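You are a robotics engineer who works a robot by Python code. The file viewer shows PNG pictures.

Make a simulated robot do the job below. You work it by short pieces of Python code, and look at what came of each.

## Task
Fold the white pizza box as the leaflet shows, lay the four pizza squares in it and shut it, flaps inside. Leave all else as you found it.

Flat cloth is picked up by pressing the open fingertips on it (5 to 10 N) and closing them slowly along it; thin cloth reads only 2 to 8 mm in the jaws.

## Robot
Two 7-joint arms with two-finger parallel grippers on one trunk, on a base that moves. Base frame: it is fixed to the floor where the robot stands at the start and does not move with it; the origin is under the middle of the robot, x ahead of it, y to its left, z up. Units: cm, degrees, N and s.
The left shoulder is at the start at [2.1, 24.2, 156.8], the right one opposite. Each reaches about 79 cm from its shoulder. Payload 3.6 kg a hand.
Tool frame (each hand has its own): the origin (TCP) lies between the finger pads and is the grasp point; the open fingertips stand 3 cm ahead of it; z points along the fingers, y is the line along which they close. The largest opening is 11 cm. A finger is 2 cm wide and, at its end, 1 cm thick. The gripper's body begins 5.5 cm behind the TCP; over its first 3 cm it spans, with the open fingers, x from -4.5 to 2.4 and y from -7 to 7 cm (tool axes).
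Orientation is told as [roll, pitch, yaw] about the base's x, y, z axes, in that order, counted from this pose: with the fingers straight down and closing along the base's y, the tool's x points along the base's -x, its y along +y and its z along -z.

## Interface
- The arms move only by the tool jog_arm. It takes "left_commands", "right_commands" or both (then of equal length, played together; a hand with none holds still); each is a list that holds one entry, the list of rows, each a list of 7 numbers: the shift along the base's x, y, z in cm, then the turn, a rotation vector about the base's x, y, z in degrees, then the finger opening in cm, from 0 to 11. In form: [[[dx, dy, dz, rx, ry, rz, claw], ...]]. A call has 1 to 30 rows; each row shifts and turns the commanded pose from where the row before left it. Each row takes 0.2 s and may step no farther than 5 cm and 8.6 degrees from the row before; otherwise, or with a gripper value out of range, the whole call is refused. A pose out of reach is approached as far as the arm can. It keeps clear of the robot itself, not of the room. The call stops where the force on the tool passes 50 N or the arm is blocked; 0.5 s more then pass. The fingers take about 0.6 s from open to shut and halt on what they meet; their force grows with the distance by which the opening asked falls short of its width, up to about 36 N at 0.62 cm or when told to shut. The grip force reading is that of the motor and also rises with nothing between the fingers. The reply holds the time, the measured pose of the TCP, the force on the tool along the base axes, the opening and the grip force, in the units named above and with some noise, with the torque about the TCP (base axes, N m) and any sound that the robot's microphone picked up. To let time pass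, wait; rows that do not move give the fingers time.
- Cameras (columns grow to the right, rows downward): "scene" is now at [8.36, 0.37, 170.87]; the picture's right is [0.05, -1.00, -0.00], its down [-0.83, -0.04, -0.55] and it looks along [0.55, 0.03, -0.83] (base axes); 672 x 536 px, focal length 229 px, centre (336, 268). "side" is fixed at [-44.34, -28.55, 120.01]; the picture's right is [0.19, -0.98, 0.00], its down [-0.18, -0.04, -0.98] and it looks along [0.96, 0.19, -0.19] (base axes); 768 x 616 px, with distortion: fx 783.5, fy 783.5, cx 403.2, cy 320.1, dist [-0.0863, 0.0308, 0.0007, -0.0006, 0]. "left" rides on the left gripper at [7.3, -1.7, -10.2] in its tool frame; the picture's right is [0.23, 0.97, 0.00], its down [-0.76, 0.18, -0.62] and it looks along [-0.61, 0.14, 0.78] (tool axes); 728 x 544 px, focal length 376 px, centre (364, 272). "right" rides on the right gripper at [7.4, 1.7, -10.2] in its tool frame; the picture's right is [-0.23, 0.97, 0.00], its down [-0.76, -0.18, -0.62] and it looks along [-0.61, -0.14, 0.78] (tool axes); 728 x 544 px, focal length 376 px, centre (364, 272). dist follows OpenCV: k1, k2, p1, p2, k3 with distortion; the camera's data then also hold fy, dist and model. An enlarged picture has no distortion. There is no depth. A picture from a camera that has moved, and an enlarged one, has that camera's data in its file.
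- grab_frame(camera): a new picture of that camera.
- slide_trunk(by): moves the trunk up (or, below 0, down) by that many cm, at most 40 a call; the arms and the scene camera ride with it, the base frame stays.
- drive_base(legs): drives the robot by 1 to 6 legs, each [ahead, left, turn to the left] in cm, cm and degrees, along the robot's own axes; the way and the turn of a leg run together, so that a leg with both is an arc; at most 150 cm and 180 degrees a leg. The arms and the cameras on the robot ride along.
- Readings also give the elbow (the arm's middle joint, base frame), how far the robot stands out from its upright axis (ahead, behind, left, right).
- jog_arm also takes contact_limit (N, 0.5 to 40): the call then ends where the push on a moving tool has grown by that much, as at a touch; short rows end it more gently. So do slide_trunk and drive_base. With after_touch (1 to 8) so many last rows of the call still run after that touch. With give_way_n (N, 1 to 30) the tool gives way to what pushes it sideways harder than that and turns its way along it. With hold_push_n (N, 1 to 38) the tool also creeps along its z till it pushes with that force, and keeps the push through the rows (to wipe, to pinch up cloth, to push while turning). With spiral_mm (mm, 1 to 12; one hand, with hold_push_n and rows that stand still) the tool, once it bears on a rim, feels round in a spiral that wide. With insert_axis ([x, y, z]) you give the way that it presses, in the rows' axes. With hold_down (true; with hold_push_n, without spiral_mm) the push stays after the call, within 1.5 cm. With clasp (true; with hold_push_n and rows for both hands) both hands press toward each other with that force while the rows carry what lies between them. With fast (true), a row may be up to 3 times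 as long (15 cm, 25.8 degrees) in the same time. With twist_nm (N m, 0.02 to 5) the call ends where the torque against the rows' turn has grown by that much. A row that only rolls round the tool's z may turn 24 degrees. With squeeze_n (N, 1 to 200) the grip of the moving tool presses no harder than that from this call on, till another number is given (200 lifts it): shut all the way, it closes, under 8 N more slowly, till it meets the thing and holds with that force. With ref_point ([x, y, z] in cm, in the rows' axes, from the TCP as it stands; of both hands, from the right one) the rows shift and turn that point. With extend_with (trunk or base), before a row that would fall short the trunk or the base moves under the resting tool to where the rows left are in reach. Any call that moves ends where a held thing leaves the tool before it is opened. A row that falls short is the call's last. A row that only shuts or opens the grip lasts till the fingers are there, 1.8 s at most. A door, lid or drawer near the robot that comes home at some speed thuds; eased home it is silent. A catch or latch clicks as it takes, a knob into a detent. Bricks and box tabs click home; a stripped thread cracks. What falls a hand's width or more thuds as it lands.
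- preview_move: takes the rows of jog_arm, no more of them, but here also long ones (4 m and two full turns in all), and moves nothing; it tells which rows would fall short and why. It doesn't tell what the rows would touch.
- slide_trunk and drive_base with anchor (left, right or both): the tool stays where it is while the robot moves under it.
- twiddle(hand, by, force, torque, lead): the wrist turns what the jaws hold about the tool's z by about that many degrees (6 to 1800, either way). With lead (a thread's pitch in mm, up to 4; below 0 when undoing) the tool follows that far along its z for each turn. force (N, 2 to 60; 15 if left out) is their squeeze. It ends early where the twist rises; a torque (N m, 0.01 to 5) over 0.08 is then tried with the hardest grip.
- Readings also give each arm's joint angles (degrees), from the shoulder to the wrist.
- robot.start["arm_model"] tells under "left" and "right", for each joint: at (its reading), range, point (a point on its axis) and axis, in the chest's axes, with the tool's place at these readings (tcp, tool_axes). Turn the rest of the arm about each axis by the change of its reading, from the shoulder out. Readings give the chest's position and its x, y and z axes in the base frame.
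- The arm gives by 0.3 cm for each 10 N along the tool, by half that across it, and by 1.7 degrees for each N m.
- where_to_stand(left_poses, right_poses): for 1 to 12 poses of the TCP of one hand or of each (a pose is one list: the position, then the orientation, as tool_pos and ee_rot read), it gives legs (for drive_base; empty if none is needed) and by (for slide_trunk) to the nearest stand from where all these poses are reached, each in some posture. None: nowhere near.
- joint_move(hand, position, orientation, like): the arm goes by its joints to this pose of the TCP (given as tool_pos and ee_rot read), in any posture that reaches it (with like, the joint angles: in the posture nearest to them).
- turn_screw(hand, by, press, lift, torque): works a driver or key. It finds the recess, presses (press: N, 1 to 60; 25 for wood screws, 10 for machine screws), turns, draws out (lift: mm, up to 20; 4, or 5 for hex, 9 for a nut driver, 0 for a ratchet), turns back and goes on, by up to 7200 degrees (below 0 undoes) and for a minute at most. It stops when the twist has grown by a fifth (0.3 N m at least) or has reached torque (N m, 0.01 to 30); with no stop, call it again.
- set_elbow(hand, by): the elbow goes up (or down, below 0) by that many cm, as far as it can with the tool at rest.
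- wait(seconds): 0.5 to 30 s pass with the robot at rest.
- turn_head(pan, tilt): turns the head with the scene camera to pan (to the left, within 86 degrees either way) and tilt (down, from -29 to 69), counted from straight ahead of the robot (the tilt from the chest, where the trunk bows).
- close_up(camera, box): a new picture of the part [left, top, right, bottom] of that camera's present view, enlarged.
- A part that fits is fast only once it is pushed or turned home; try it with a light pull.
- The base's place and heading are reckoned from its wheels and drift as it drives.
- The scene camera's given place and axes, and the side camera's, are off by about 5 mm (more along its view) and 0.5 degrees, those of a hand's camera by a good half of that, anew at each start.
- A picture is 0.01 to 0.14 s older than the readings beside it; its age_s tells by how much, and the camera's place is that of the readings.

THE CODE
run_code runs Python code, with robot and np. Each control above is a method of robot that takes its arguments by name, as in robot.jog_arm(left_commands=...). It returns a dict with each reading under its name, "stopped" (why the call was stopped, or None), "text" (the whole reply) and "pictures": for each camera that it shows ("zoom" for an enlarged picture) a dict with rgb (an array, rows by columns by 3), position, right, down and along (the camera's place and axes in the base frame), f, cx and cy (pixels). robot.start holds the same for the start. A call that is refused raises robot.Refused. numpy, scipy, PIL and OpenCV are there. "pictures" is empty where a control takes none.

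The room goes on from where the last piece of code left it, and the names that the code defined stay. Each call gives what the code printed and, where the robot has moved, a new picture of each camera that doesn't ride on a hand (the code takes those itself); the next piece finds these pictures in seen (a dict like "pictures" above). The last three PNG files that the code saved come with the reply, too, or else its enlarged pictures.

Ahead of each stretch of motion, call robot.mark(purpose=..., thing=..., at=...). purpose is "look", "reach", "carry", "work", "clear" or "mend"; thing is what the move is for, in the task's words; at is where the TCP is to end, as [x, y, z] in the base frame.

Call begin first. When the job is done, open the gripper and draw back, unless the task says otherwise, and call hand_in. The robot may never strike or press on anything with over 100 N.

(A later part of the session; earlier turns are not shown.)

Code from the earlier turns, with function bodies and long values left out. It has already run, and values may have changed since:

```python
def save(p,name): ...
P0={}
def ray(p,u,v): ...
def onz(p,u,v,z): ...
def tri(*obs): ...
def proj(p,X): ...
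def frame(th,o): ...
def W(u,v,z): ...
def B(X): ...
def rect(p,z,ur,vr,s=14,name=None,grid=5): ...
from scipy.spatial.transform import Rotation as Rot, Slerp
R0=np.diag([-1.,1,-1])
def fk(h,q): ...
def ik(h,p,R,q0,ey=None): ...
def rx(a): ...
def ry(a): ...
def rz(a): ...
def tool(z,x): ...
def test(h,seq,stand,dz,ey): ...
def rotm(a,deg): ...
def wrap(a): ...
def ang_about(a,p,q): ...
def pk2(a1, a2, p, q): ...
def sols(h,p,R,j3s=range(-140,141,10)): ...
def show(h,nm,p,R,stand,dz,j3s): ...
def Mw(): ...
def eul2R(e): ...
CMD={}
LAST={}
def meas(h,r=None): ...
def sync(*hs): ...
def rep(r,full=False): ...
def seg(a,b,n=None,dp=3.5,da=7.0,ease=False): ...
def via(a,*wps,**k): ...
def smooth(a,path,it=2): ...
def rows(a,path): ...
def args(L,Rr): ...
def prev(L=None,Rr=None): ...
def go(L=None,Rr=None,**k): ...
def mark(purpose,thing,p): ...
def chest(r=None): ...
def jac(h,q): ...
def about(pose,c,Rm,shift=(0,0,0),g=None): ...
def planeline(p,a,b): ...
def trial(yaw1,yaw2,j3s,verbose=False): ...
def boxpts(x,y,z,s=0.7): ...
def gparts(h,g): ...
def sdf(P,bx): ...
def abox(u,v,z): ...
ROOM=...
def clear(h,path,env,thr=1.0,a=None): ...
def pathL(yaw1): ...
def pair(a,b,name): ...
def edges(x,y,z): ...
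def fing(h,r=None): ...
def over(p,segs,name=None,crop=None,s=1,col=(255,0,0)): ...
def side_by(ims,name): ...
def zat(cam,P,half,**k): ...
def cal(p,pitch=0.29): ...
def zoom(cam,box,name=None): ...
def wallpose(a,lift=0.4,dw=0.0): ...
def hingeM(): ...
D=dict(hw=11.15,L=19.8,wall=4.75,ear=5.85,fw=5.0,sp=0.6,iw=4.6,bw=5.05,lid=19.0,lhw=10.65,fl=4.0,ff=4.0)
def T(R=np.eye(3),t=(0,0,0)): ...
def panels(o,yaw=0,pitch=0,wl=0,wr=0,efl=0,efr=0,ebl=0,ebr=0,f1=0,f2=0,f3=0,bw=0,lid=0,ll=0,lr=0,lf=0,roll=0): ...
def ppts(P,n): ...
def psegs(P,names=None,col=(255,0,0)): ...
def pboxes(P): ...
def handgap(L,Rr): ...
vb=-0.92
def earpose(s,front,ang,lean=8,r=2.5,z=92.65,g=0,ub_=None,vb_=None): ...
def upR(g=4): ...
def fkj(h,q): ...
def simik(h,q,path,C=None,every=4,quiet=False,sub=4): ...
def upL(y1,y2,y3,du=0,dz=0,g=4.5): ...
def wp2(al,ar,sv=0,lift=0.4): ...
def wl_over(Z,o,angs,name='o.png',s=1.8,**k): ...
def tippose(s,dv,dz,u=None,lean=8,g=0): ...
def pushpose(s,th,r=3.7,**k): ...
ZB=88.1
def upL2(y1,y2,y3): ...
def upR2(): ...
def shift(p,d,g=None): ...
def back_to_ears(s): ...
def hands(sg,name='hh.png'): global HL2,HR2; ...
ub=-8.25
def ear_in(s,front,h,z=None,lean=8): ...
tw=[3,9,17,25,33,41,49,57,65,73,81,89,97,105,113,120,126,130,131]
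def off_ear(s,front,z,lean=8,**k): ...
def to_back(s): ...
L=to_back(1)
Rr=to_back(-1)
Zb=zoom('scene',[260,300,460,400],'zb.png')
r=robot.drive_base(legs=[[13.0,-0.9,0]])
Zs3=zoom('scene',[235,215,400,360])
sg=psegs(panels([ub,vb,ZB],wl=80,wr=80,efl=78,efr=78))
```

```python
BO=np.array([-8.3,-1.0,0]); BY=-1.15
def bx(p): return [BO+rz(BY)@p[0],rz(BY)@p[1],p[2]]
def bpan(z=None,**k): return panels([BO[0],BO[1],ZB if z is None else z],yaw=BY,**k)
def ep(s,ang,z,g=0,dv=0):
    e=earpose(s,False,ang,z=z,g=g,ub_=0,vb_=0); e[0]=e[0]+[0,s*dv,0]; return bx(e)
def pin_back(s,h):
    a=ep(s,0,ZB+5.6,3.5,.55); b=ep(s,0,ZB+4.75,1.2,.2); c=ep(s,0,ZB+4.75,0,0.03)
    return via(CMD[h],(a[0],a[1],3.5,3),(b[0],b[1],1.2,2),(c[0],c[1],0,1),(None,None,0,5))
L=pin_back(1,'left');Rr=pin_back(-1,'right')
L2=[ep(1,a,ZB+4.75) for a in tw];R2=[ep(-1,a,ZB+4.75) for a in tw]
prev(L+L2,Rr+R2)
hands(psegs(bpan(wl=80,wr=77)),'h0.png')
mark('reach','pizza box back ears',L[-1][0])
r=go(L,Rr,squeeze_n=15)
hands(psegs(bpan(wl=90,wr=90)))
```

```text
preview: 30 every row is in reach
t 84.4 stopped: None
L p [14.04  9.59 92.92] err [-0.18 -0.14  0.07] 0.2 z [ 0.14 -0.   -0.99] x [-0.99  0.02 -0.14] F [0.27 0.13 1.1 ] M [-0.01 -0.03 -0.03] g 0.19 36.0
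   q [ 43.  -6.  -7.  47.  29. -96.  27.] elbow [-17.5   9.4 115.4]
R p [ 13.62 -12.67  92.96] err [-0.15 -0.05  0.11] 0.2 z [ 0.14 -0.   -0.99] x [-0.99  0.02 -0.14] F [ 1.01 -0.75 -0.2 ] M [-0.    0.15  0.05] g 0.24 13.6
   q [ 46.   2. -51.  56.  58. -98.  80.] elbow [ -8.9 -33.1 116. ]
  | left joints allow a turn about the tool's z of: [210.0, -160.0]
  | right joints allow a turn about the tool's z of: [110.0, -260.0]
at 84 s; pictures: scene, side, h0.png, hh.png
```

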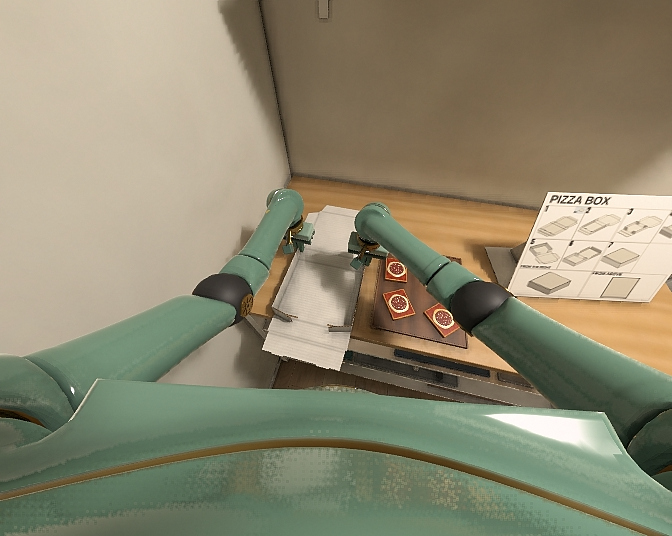

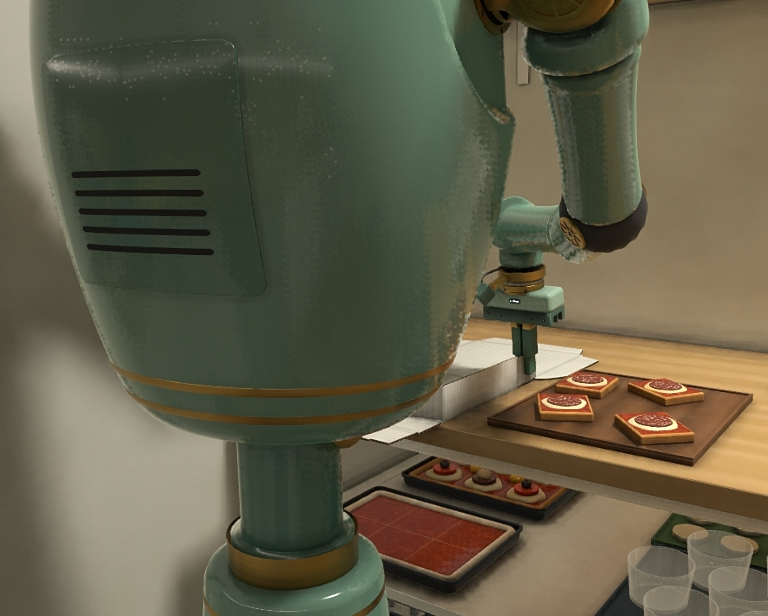

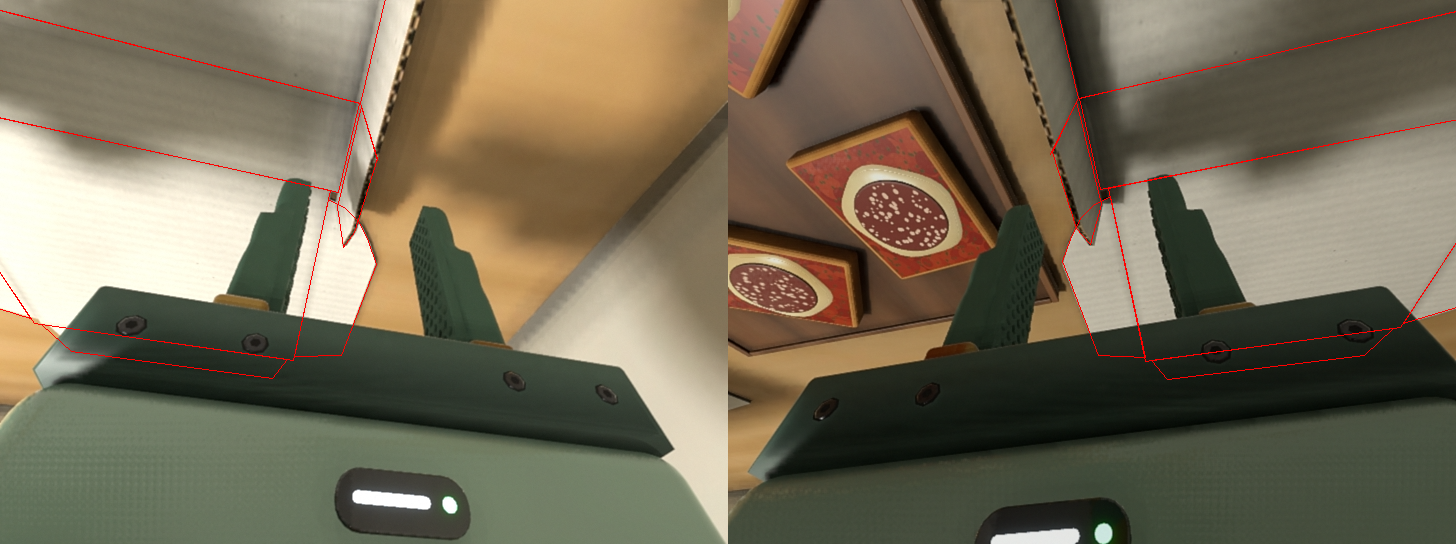

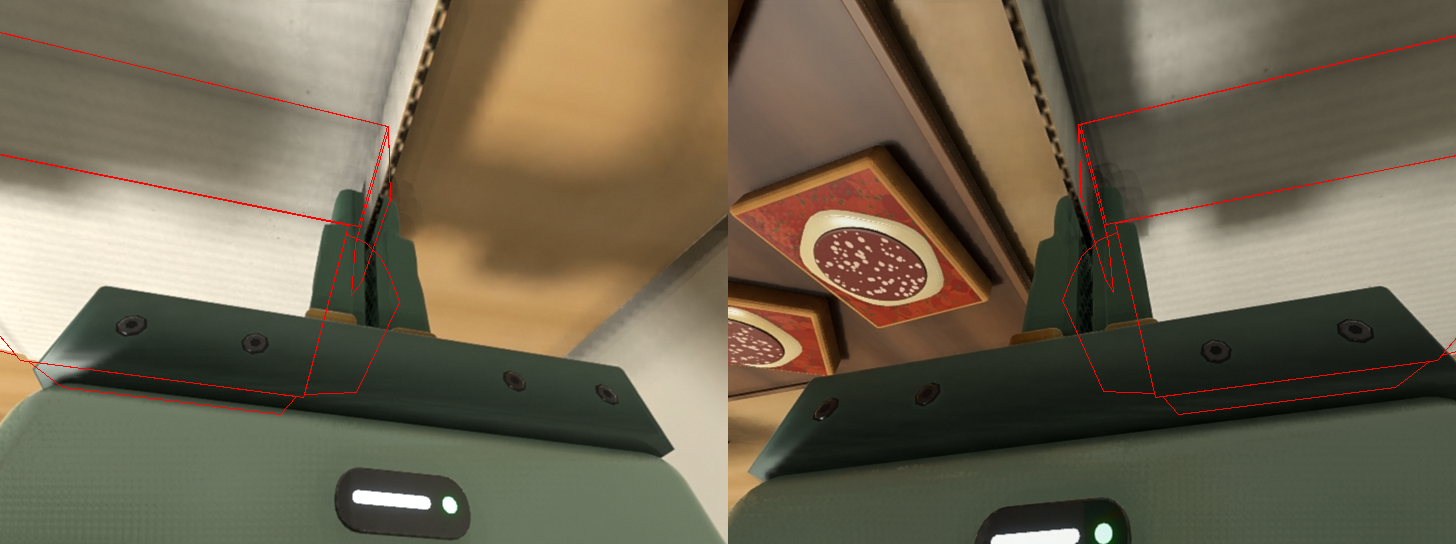

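```python
mark('work','pizza box back ears',L2[-1][0])
r=go(L2[:15],R2[:15])
if not r['stopped']:
    r=go(L2[15:],R2[15:],contact_limit=12)
    r=robot.wait(seconds=6); rep(r)
hands(psegs(bpan(wl=90,wr=90,ebl=131,ebr=131,efl=78,efr=76)))
Zs3=zoom('scene',[235,215,400,380]); over(Zs3,psegs(bpan(wl=90,wr=90,ebl=131,ebr=131,efl=78,efr=76)),'o.png',s=1.5)
```

```text
t 87.9 stopped: None
L p [10.47  7.27 92.91] err [-0.22 -0.19  0.06] 0.5 z [-0.06 -0.13 -0.99] x [ 0.41  0.9  -0.15] F [-1.58 -2.05  1.5 ] M [-0.13  0.04  0.07] g 0.28 16.2
   q [  46.   -1.  -20.   45.   56. -109.  -75.] elbow [-17.   11.4 116.2]
R p [ 10.22 -10.15  92.84] err [-0.12  0.08 -0.01] 0.2 z [-0.05  0.13 -0.99] x [ 0.37 -0.92 -0.14] F [0.01 3.09 1.  ] M [ 0.14  0.1  -0.02] g 0.24 12.8
   q [ 50.   4. -61.  55.  79. -95. -32.] elbow [ -7.7 -34.4 117.3]
  | left joints allow a turn about the tool's z of: [100.0, -270.0]
  | right joints allow a turn about the tool's z of: [210.0, -140.0]
t 89.1 stopped: None
L p [ 9.93  7.78 93.  ] err [-0.11 -0.11  0.15] 0.7 z [-0.1  -0.11 -0.99] x [ 0.66  0.73 -0.15] F [-0.1 -1.7  0.3] M [-0.14 -0.08 -0.02] g 0.28 16.1
   q [  46.   -0.  -22.   45.   59. -112.  -90.] elbow [-17.   11.9 116.4]
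R p [  9.49 -10.57  92.9 ] err [-0.18  0.06  0.05] 0.2 z [-0.09  0.11 -0.99] x [ 0.64 -0.76 -0.14] F [ 0.44  2.63 -0.7 ] M [ 0.14  0.06 -0.08] g 0.24 12.5
   q [ 51.   4. -62.  55.  81. -97. -48.] elbow [ -7.4 -34.  117.5]
  | left joints allow a turn about the tool's z of: [80.0, -290.0]
  | right joints allow a turn about the tool's z of: [220.0, -120.0]
t 95.1 stopped: None
L p [ 9.91  7.72 92.97] err [-0.14 -0.18  0.12] 0.6 z [-0.1  -0.11 -0.99] x [ 0.66  0.73 -0.15] F [-0.7  -0.87  1.8 ] M [-0.1  -0.06 -0.02] g 0.28 15.8
   q [  46.   -0.  -22.   45.   59. -112.  -90.] elbow [-16.9  12.2 116.3]
R p [  9.49 -10.6   92.89] err [-0.18  0.03  0.04] 0.2 z [-0.09  0.11 -0.99] x [ 0.63 -0.76 -0.14] F [ 0.78  0.69 -0.7 ] M [ 0.08  0.06 -0.09] g 0.24 13.1
   q [ 51.   4. -62.  55.  81. -97. -48.] elbow [ -7.4 -34.  117.5]
at 95 s; pictures: scene, side, hh.png, o.png
```

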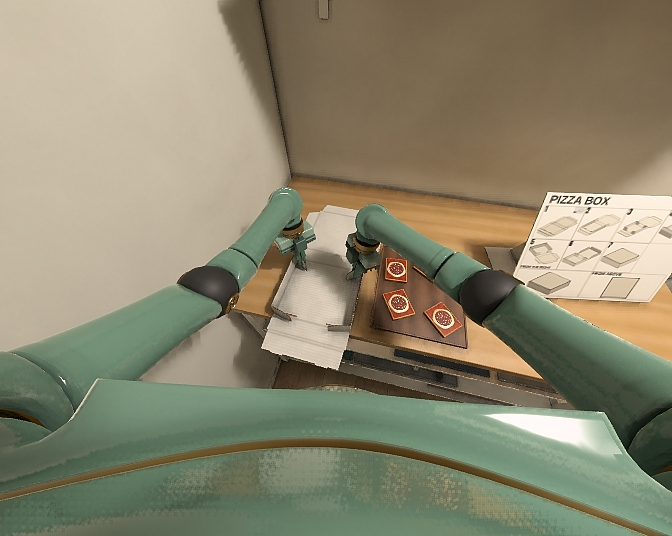

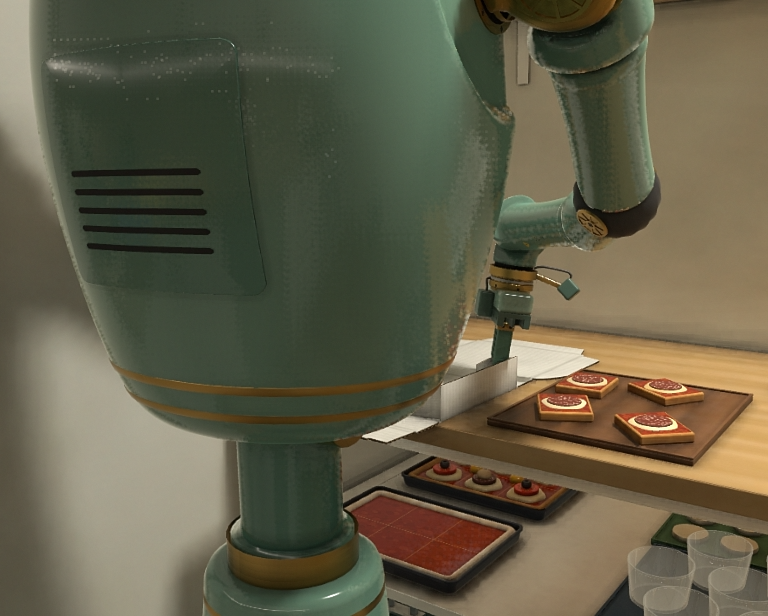

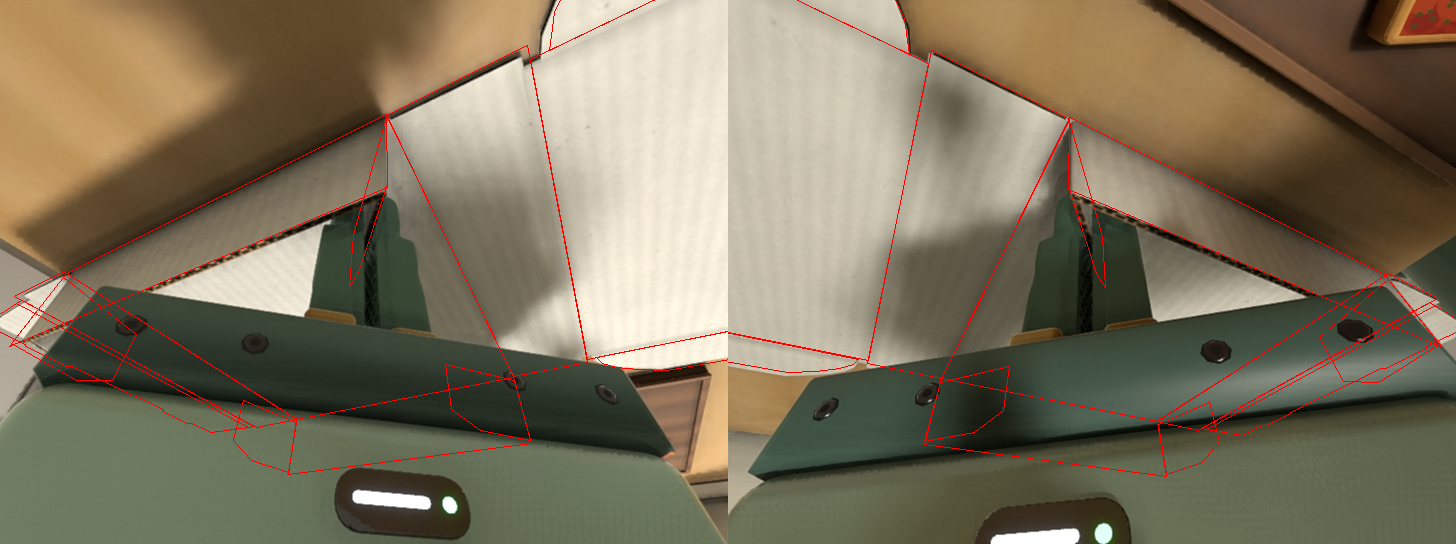

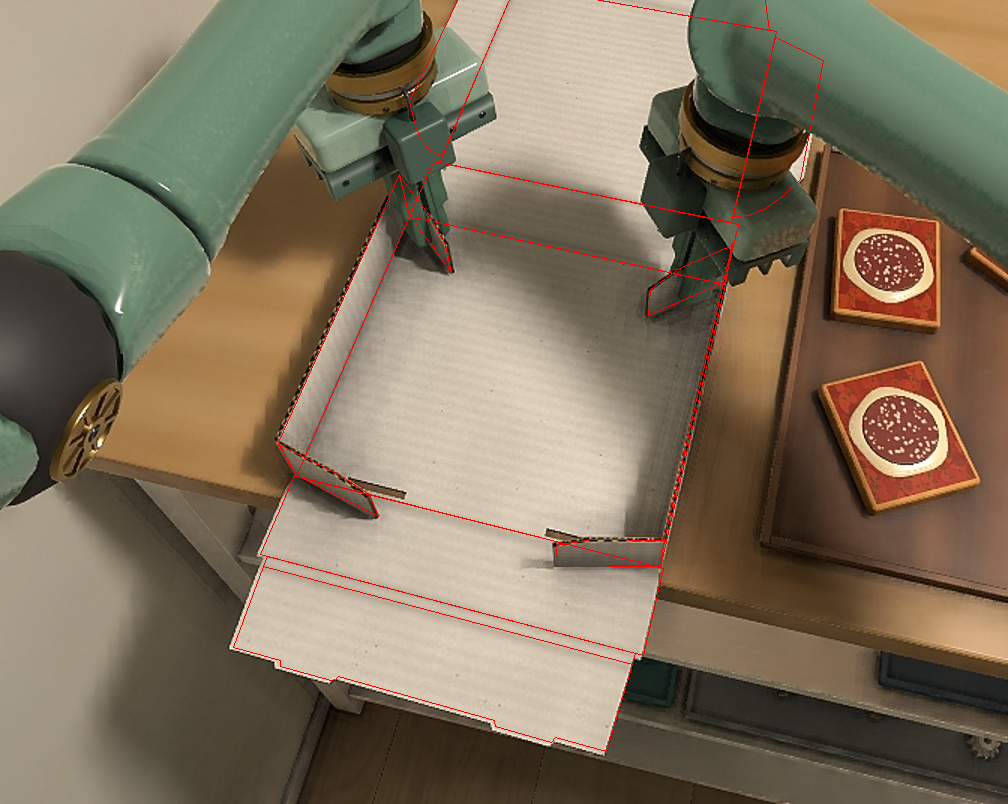

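```python
D.update(iw=4.65)
H1=-0.12; VW=6.0
def dirv(a): a=np.radians(a); return np.array([-np.cos(a),np.sin(a)])
def outn(a): a=np.radians(a); return np.array([-np.sin(a),-np.cos(a)])
def chain(h1,s):
    p2=np.array([H1,0])+5.0*dirv(h1); p3=p2+0.6*dirv(h1+0.52*s); return p2,p3,h1+s
def toolF(PF,al,g,lam=0,vw=None):
    a=np.radians(al); d=np.array([np.sin(a),0,-np.cos(a)]); n=np.array([np.cos(a),0,np.sin(a)])
    R=rotm(n,-lam)@tool(d,[0,1,0])
    tip=np.array([PF[0],VW if vw is None else vw,ZB+PF[1]])-n*g/2-d*abs(np.sin(np.radians(lam)))*0.8
    return bx([tip-3*R[:,2],R,g])
def F_on(h1,s,al,s0=1.7,rB=3.4,rC=2.8):
    p2,p3,psi=chain(h1,s); a=np.radians(al); d=np.array([np.sin(a),-np.cos(a)]); n=np.array([np.cos(a),np.sin(a)])
    if psi<=90-al: return p3+4.95*dirv(psi)+0.15*outn(psi)+s0*d-n
    if psi<=180-al: return p3+rB*dirv(psi)+0.4*outn(psi)+0.25*d-0.75*n
    return p3+rC*dirv(psi)+0.15*outn(psi)
plan=[]
for t,al,lam in ((0,32,12),(4,32,12),(9,33,12),(15,34,12),(22,35,12),(30,36,12),(38,38,12),(46,40,11),(54,42,10),(62,42,9),(70,42,8)):
    plan.append((F_on(t,t,al),al,6.0,lam))
for (h1,s,rC),N,lam in (((77,77,2.7),(-2.5,3.2),7),((84,84,2.85),(-1.3,3.25),6),((90,90,3),(-0.42,3.3),5),((90,105,3),(-0.3,3.1),4),((90,120,3),(-0.27,2.85),3),((90,135,3),(-0.27,2.6),2),((90,150,3),(-0.27,2.35),1),((90,165,3),(-0.27,2.15),0),((90,180,3),(-0.27,2.0),0)):
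    F=F_on(h1,s,40,rC=rC); dv=F-np.array(N); plan.append((F,np.degrees(np.arctan2(dv[1],dv[0])),np.linalg.norm(dv),lam))
for p in plan: print(np.round(p[0],2),np.round(p[1:],1))
ROLL=[toolF(*p) for p in plan]
print('wrist',[ (p[0]-19*p[1][:,2]).round(0) for p in ROLL[::4]])
def off_back(s):
    return [bx(p) for p in off_ear(s,False,ZB+4.75,ub_=0,vb_=0)]
RH=tool([0,0,-1],[1,0,0])
hold0=bx([np.array([13,-7.3,ZB+8.8]),RH,11]); hold1=bx([np.array([13,-7.3,ZB+3.6]),RH,11])
Rr=off_back(-1); Rr+=via(Rr[-1],(hold0[0],hold0[1],11,10),ease=True)
st=toolF(plan[0][0]+np.array([-0.35,-0.2]),32,6.0,12); pre=[st[0]-5.5*st[1][:,2],st[1],6]
L=off_back(1); mid=[np.array([-12,6,ZB+13]),rx(-6)@ry(-18)@tool([0,0,-1],[0,1,0]),6]
L+=smooth(L[-1],via(L[-1],(mid[0],mid[1],6,8),(pre[0]+[0,0,2.5],pre[1],6,4),(pre[0],pre[1],6,2)),it=2)
E=pboxes(bpan(wl=80,wr=77,efl=78,efr=76,ebl=78,ebr=78))
clear('left',L[4:]+via(L[-1],(st[0],None,None,3)),{**ROOM,**E},1.0,a=L[3]); clear('right',Rr[4:]+via(Rr[-1],(hold1[0],None,None,3)),{**ROOM,**E},1.0,a=Rr[3])
handgap(ROLL,[shift(hold1,[0,.7,-.45],9.6)]*len(ROLL))
o=simik('left',LAST['left_joint angles'],L+via(L[-1],(st[0],None,None,3))+ROLL,every=4)
prev(L+[st]+ROLL[1::3],Rr+[hold1])
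```

```text
[-10.62  -2.12] [32.  6. 12.]
[-10.57  -1.02] [32.  6. 12.]
[-10.31   0.34] [33.  6. 12.]
[-9.74  1.9 ] [34.  6. 12.]
[-8.77  3.57] [35.  6. 12.]
[-7.38  5.03] [36.  6. 12.]
[-6.03  6.13] [38.  6. 12.]
[-4.49  6.9 ] [40.  6. 11.]
[-2.86  7.31] [42.  6. 10.]
[-1.24  7.37] [42.  6.  9.]
[0.39 7.19] [42.  6.  8.]
[1.39 6.72] [42.2  5.2  7. ]
[2.48 6.19] [37.8  4.8  6. ]
[3.32 5.56] [31.2  4.4  5. ]
[3.31 4.72] [24.1  4.   4. ]
[3.08 3.91] [17.5  3.5  3. ]
[2.67 3.19] [11.3  3.   2. ]
[2.1 2.6] [6.1 2.4 1. ]
[1.4  2.18] [1.2 1.7 0. ]
[0.63 1.96] [-2.4  0.9  0. ]
wrist [array([-33.,  10., 103.]), array([-32.,  10., 108.]), array([-28.,   9., 110.]), array([-21.,   8., 110.]), array([-11.,   6., 113.])]
left clearance< 1.0 {('f+', 'earBL'): (0.35, 2.0), ('f+', 'inner'): (0.5, 19.5)}
right clearance< 1.0 {('f-', 'earBR'): (0.21, 5.5), ('f+', 'wallR'): (0.44, 14.0), ('f+', 'table'): (0.8, 15.5), ('f-', 'table'): (0.8, 15.5), ('f-', 'base'): (0.45, 15.5)}
hand gap (3.13, 19, 'wrist', 'wrist')
left 3 [  49.   -2.  -20.   38.   53. -103.  -70.] [-15.6  11.  117.7]
left 7 [  38.   -1.  -16.   67.   62. -128.  -60.] [-19.8  11.4 113.3]
left 11 [  10.   -1.  -11.  112.   63. -140.  -40.] [-33.    9.4 106.5]
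left 15 [ -19.   11.  -13.  138.   47. -113.  -44.] [-49.6  12.5 107.3]
left 19 [-49.  25. -11. 134.  27. -53. -69.] [-62.5  18.  116.9]
left 23 [-40.  21. -15. 120.  25. -48. -73.] [-59.3  16.3 113.2]
left 27 [-41.  22. -14. 128.  27. -53. -70.] [-59.7  16.5 113.6]
left 31 [-35.  19. -14. 133.  27. -60. -68.] [-57.1  15.7 111.4]
left 35 [-24.  12. -16. 126.  23. -65. -67.] [-51.9  12.8 108.1]
left 39 [  -6.   -3.  -13.  117.   35. -112.  -54.] [-41.5   6.7 105.7]
left 43 [   3.  -15.   -5.  104.   37. -139.  -47.] [-35.3   1.4 106.9]
preview: 29 every row is in reach
at 95 s; pictures: scene, side
```

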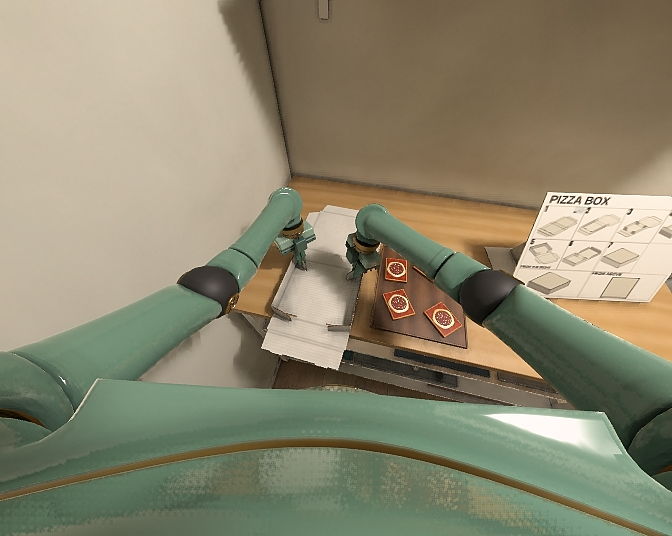

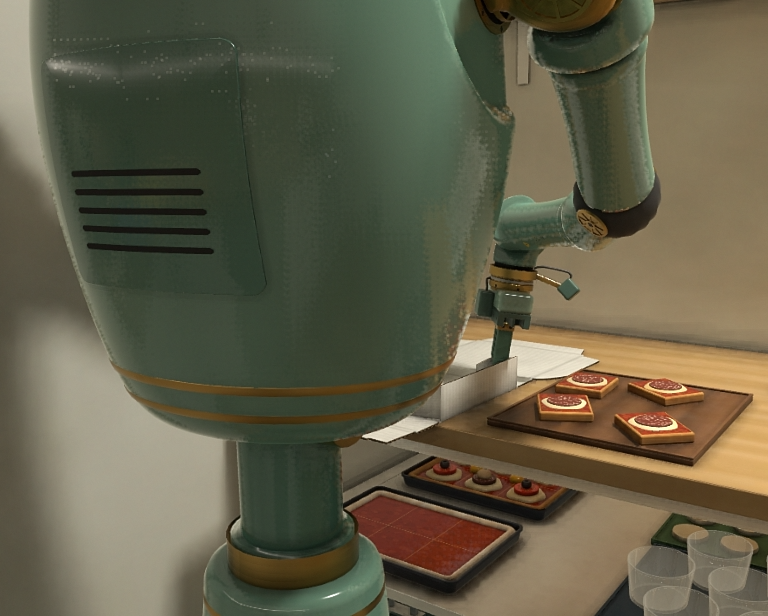

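```python
def off_back(s):
    p=[bx(p) for p in off_ear(s,False,ZB+4.75,ub_=0,vb_=0)]; p[-1][0]+=[0,0,.7]; p[-2][0]+=[0,0,.3]; return p
hold0=bx([np.array([13,-7.4,ZB+9.3]),RH,11])
Rr=off_back(-1); Rr+=via(Rr[-1],(hold0[0],hold0[1],11,10),ease=True)
L=off_back(1); L+=smooth(L[-1],via(L[-1],(mid[0],mid[1],6,9),(pre[0]+[0,0,2.5],pre[1],6,5),(pre[0],pre[1],6,2)),it=2)
print(np.round([[np.linalg.norm(x[:3]),np.linalg.norm(x[3:6])] for x in rows(CMD['left'],L)],1).max(0))
mark('reach','pizza box front wall',pre[0])
r=go(L,Rr,squeeze_n=200)
sg=psegs(bpan(wl=80,wr=77,efl=78,efr=76,ebl=78,ebr=78)); hands(sg)
Zs3=zoom('scene',[235,215,400,380]); over(Zs3,sg,'o.png',s=1.5)
```

```text
[3.2 7. ]
t 100.8 stopped: None
L p [-26.31   7.02  91.54] err [-0.17 -0.11  0.16] 0.4 z [ 0.51 -0.22 -0.83] x [ 0.13  0.97 -0.18] F [ 0.14  0.17 -0.7 ] M [ 0.02 -0.   -0.02] g 6.04 0.1
   q [-49.  26. -12. 132.  26. -50. -68.] elbow [-62.8  18.5 116.6]
R p [ 4.3  -8.75 97.42] err [-0.25 -0.09  0.02] 0.3 z [-0.  0. -1.] x [ 1.   -0.02 -0.  ] F [ 0.54  0.25 -0.1 ] M [-0.06  0.01  0.  ] g 11.01 0.1
   q [  51.    7.  -69.   76.   84. -113.  -72.] elbow [ -7.  -35.3 117.2]
  | left joints allow a turn about the tool's z of: [220.0, -100.0]
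  | right joints allow a turn about the tool's z of: [250.0, -100.0]
at 101 s; pictures: scene, side, hh.png, o.png
```

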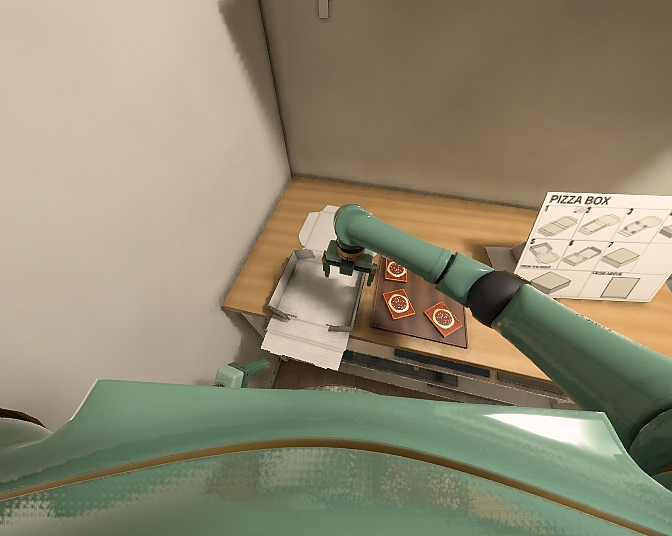

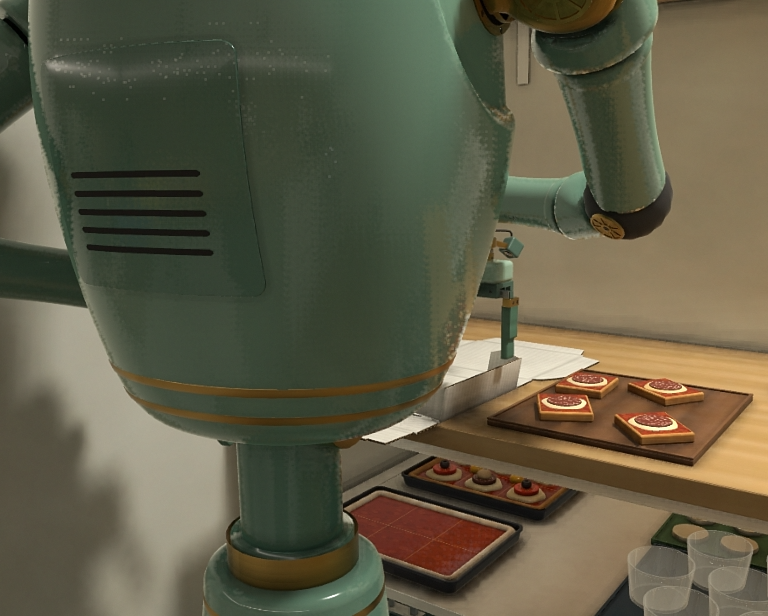

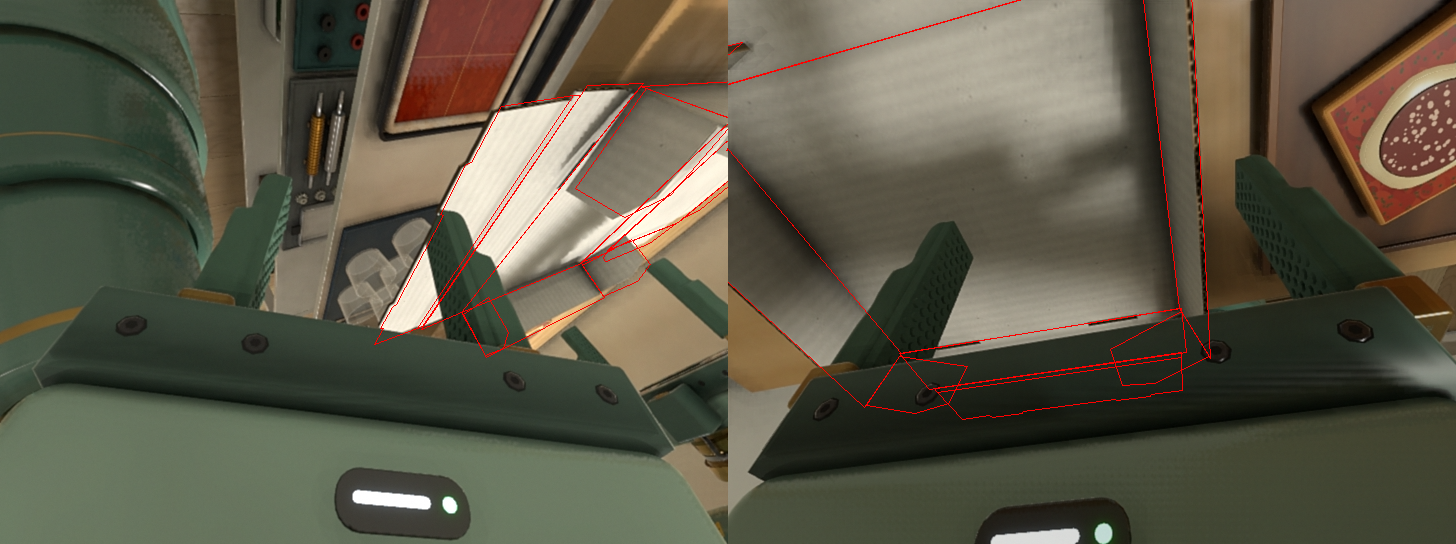

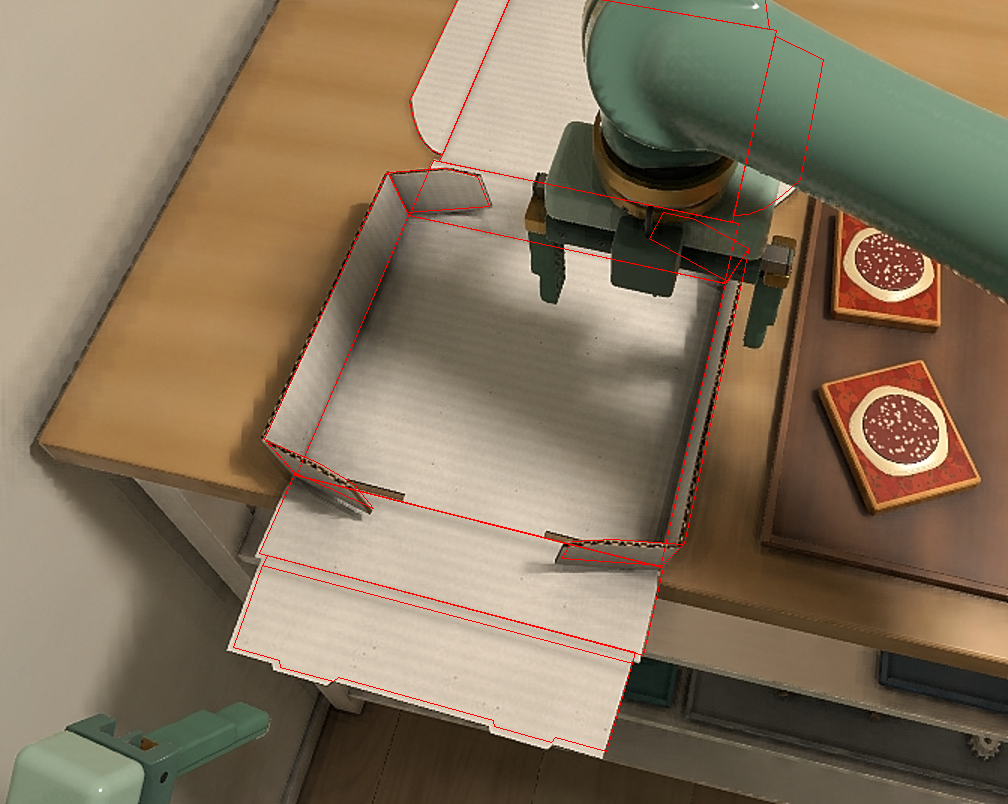

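```python
hold1=bx([np.array([13,-7.4,ZB+3.5]),RH,11])
mark('reach','pizza box base',hold1[0])
r=go(via(CMD['left'],(st[0],None,None,5),ease=True),via(CMD['right'],(hold1[0],None,None,5),ease=True))
mark('work','pizza box base',hold1[0])
r=go(None,[CMD['right']]*3,hold_push_n=10)
CMD['right'][0][2]=meas('right')[0][2]
Rr=via(CMD['right'],(CMD['right'][0]+rz(BY)@[0,0.78,0],None,9.45,4),(None,None,None,3))
r=go(None,Rr,hold_push_n=15,hold_down=True)
sg=psegs(bpan(wl=80,wr=90,efl=76,efr=76,ebl=78,ebr=78)); hands(sg)
Zs3=zoom('scene',[235,215,400,380]); over(Zs3,sg,'o.png',s=1.5)
```

```text
t 102.3 stopped: None
L p [-23.45   5.77  86.87] err [-0.13 -0.16  0.05] 0.4 z [ 0.51 -0.22 -0.83] x [ 0.13  0.97 -0.18] F [-0.39  0.37  0.2 ] M [0.03 0.   0.02] g 6.04 0.1
   q [-40.  23. -17. 121.  24. -48. -70.] elbow [-59.1  17.  113. ]
R p [ 4.4  -8.64 91.63] err [-0.15  0.02  0.03] 0.3 z [-0. -0. -1.] x [ 1.   -0.02 -0.  ] F [-0.31 -0.04  0.2 ] M [ 0.    0.02 -0.01] g 11.01 0.1
   q [  48.    4.  -70.   66.   76. -102.  -81.] elbow [ -9.  -34.2 115.5]
  | left joints allow a turn about the tool's z of: [230.0, -90.0]
  | right joints allow a turn about the tool's z of: [260.0, -90.0]
t 103.0 stopped: None
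L p [-23.49   5.73  86.86] err [-0.17 -0.2   0.04] 0.4 z [ 0.51 -0.22 -0.83] x [ 0.13  0.97 -0.18] F [ 0.58 -0.06  0.1 ] M [-0.02 -0.01  0.01] g 6.04 0.1
   q [-40.  23. -17. 121.  24. -48. -70.] elbow [-59.1  17.  113. ]
R p [ 4.3  -8.86 91.18] err [-0.24 -0.2  -0.42] 0.6 z [ 0.    0.01 -1.  ] x [ 1.   -0.02  0.  ] F [ 0.59 -2.7   9.8 ] M [ 0.44 -0.02 -0.06] g 10.93 0.0
   q [  48.    4.  -70.   65.   75. -100.  -82.] elbow [ -9.2 -34.  115.5]
  | right joints allow a turn about the tool's z of: [260.0, -90.0]
t 104.6 stopped: None
L p [-23.55   5.69  86.87] err [-0.23 -0.24  0.05] 0.4 z [ 0.51 -0.22 -0.83] x [ 0.13  0.97 -0.18] F [0.64 0.29 0.5 ] M [-0.01  0.02  0.02] g 6.04 0.0
   q [-40.  23. -17. 121.  24. -48. -70.] elbow [-59.1  17.  113. ]
R p [ 4.29 -7.99 91.03] err [-0.28 -0.11 -0.15] 1.4 z [ 0.01  0.02 -1.  ] x [ 1.   -0.02  0.01] F [-0.89 -5.7  14.1 ] M [0.57 0.01 0.08] g 9.42 0.1
   q [ 48.   3. -70.  64.  74. -98. -83.] elbow [ -9.5 -33.2 115.7]
  | right joints allow a turn about the tool's z of: [250.0, -90.0]
at 105 s; pictures: scene, side, hh.png, o.png
```

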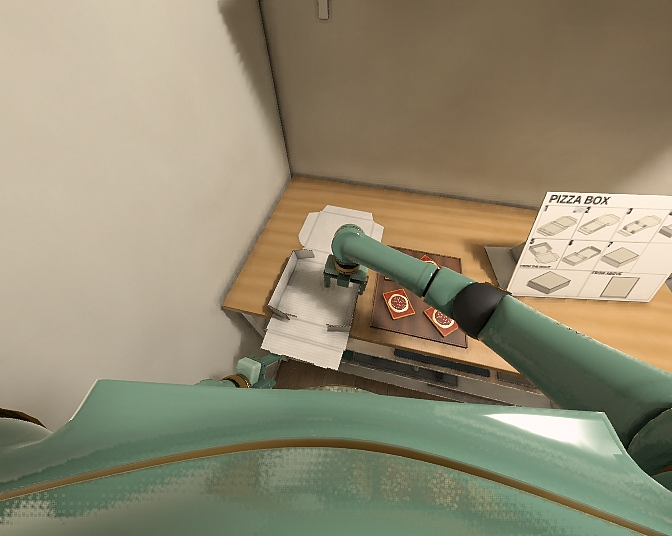

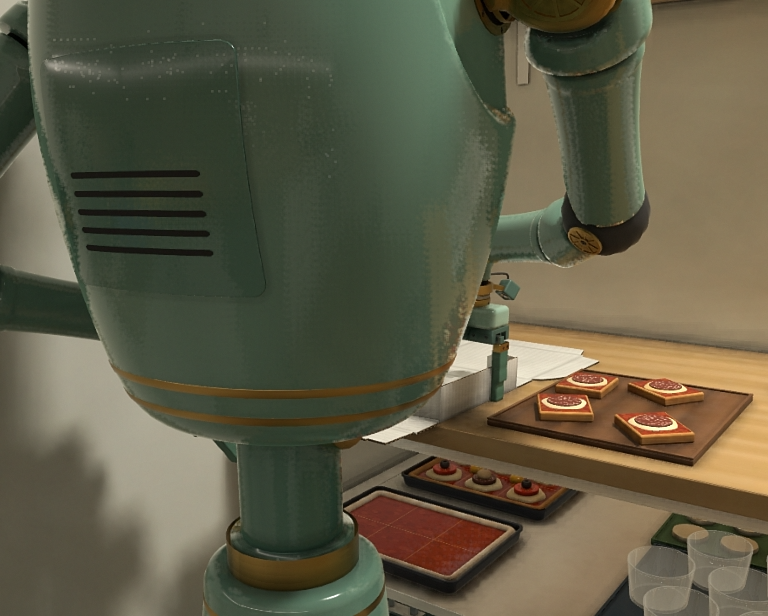

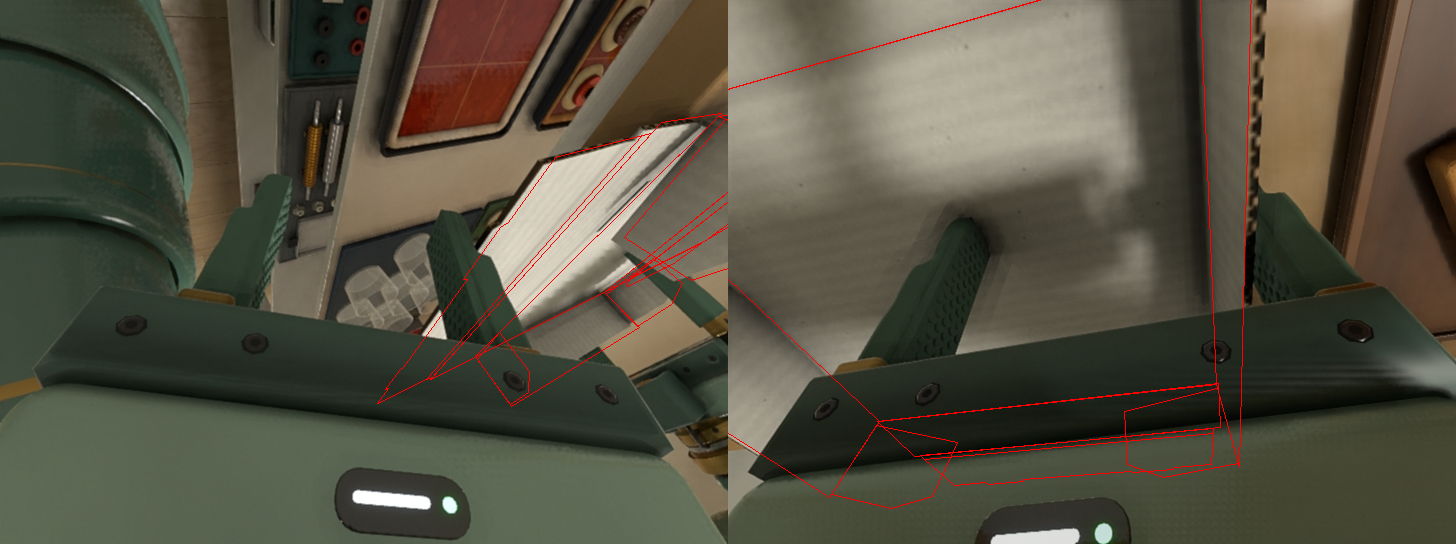

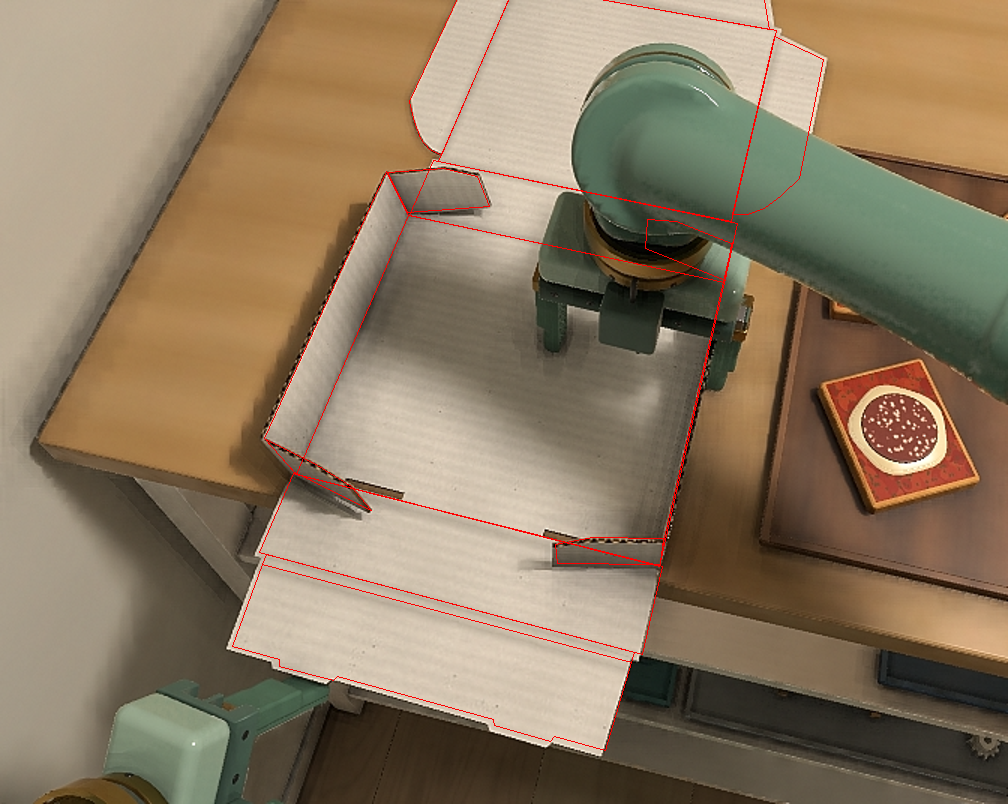

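```python
OFFL=np.array([0.15,0.15,0]); ROLL=[shift(toolF(*p),OFFL) for p in plan]
mark('work','pizza box front wall',ROLL[-1][0])
r=go(ROLL[:8],None,contact_limit=15)
def fsg(h1,s,**k):
    kk=dict(wl=80,wr=90,efl=78,efr=78,ebl=78,ebr=78); kk.update(k)
    return psegs(bpan(f1=h1,f2=.52*s,f3=.48*s,**kk))
sg=fsg(46,46); hands(sg+fing('left'))
Zs3=zoom('scene',[235,265,385,385]); over(Zs3,sg,'o.png',s=1.5)
```

```text
t 109.7 stopped: None
L p [-17.19   5.51  95.69] err [-0.4  -0.39  0.25] 0.5 z [ 0.63 -0.21 -0.75] x [ 0.14  0.98 -0.15] F [-2.59 -1.31 -0.2 ] M [-0.03  0.01 -0.06] g 6.02 0.1
   q [-34.  20. -15. 133.  27. -60. -66.] elbow [-57.1  16.4 111.3]
R p [ 4.42 -7.99 91.18] err [-0.14 -0.11  0.  ] 1.4 z [ 0.01  0.02 -1.  ] x [ 1.   -0.02  0.01] F [ 2.31 -3.34 13.6 ] M [ 0.57  0.01 -0.09] g 9.45 0.1
   q [ 48.   3. -70.  64.  74. -98. -83.] elbow [ -9.1 -33.2 115.6]
  | left joints allow a turn about the tool's z of: [230.0, -70.0]
at 110 s; pictures: scene, side, hh.png, o.png
```

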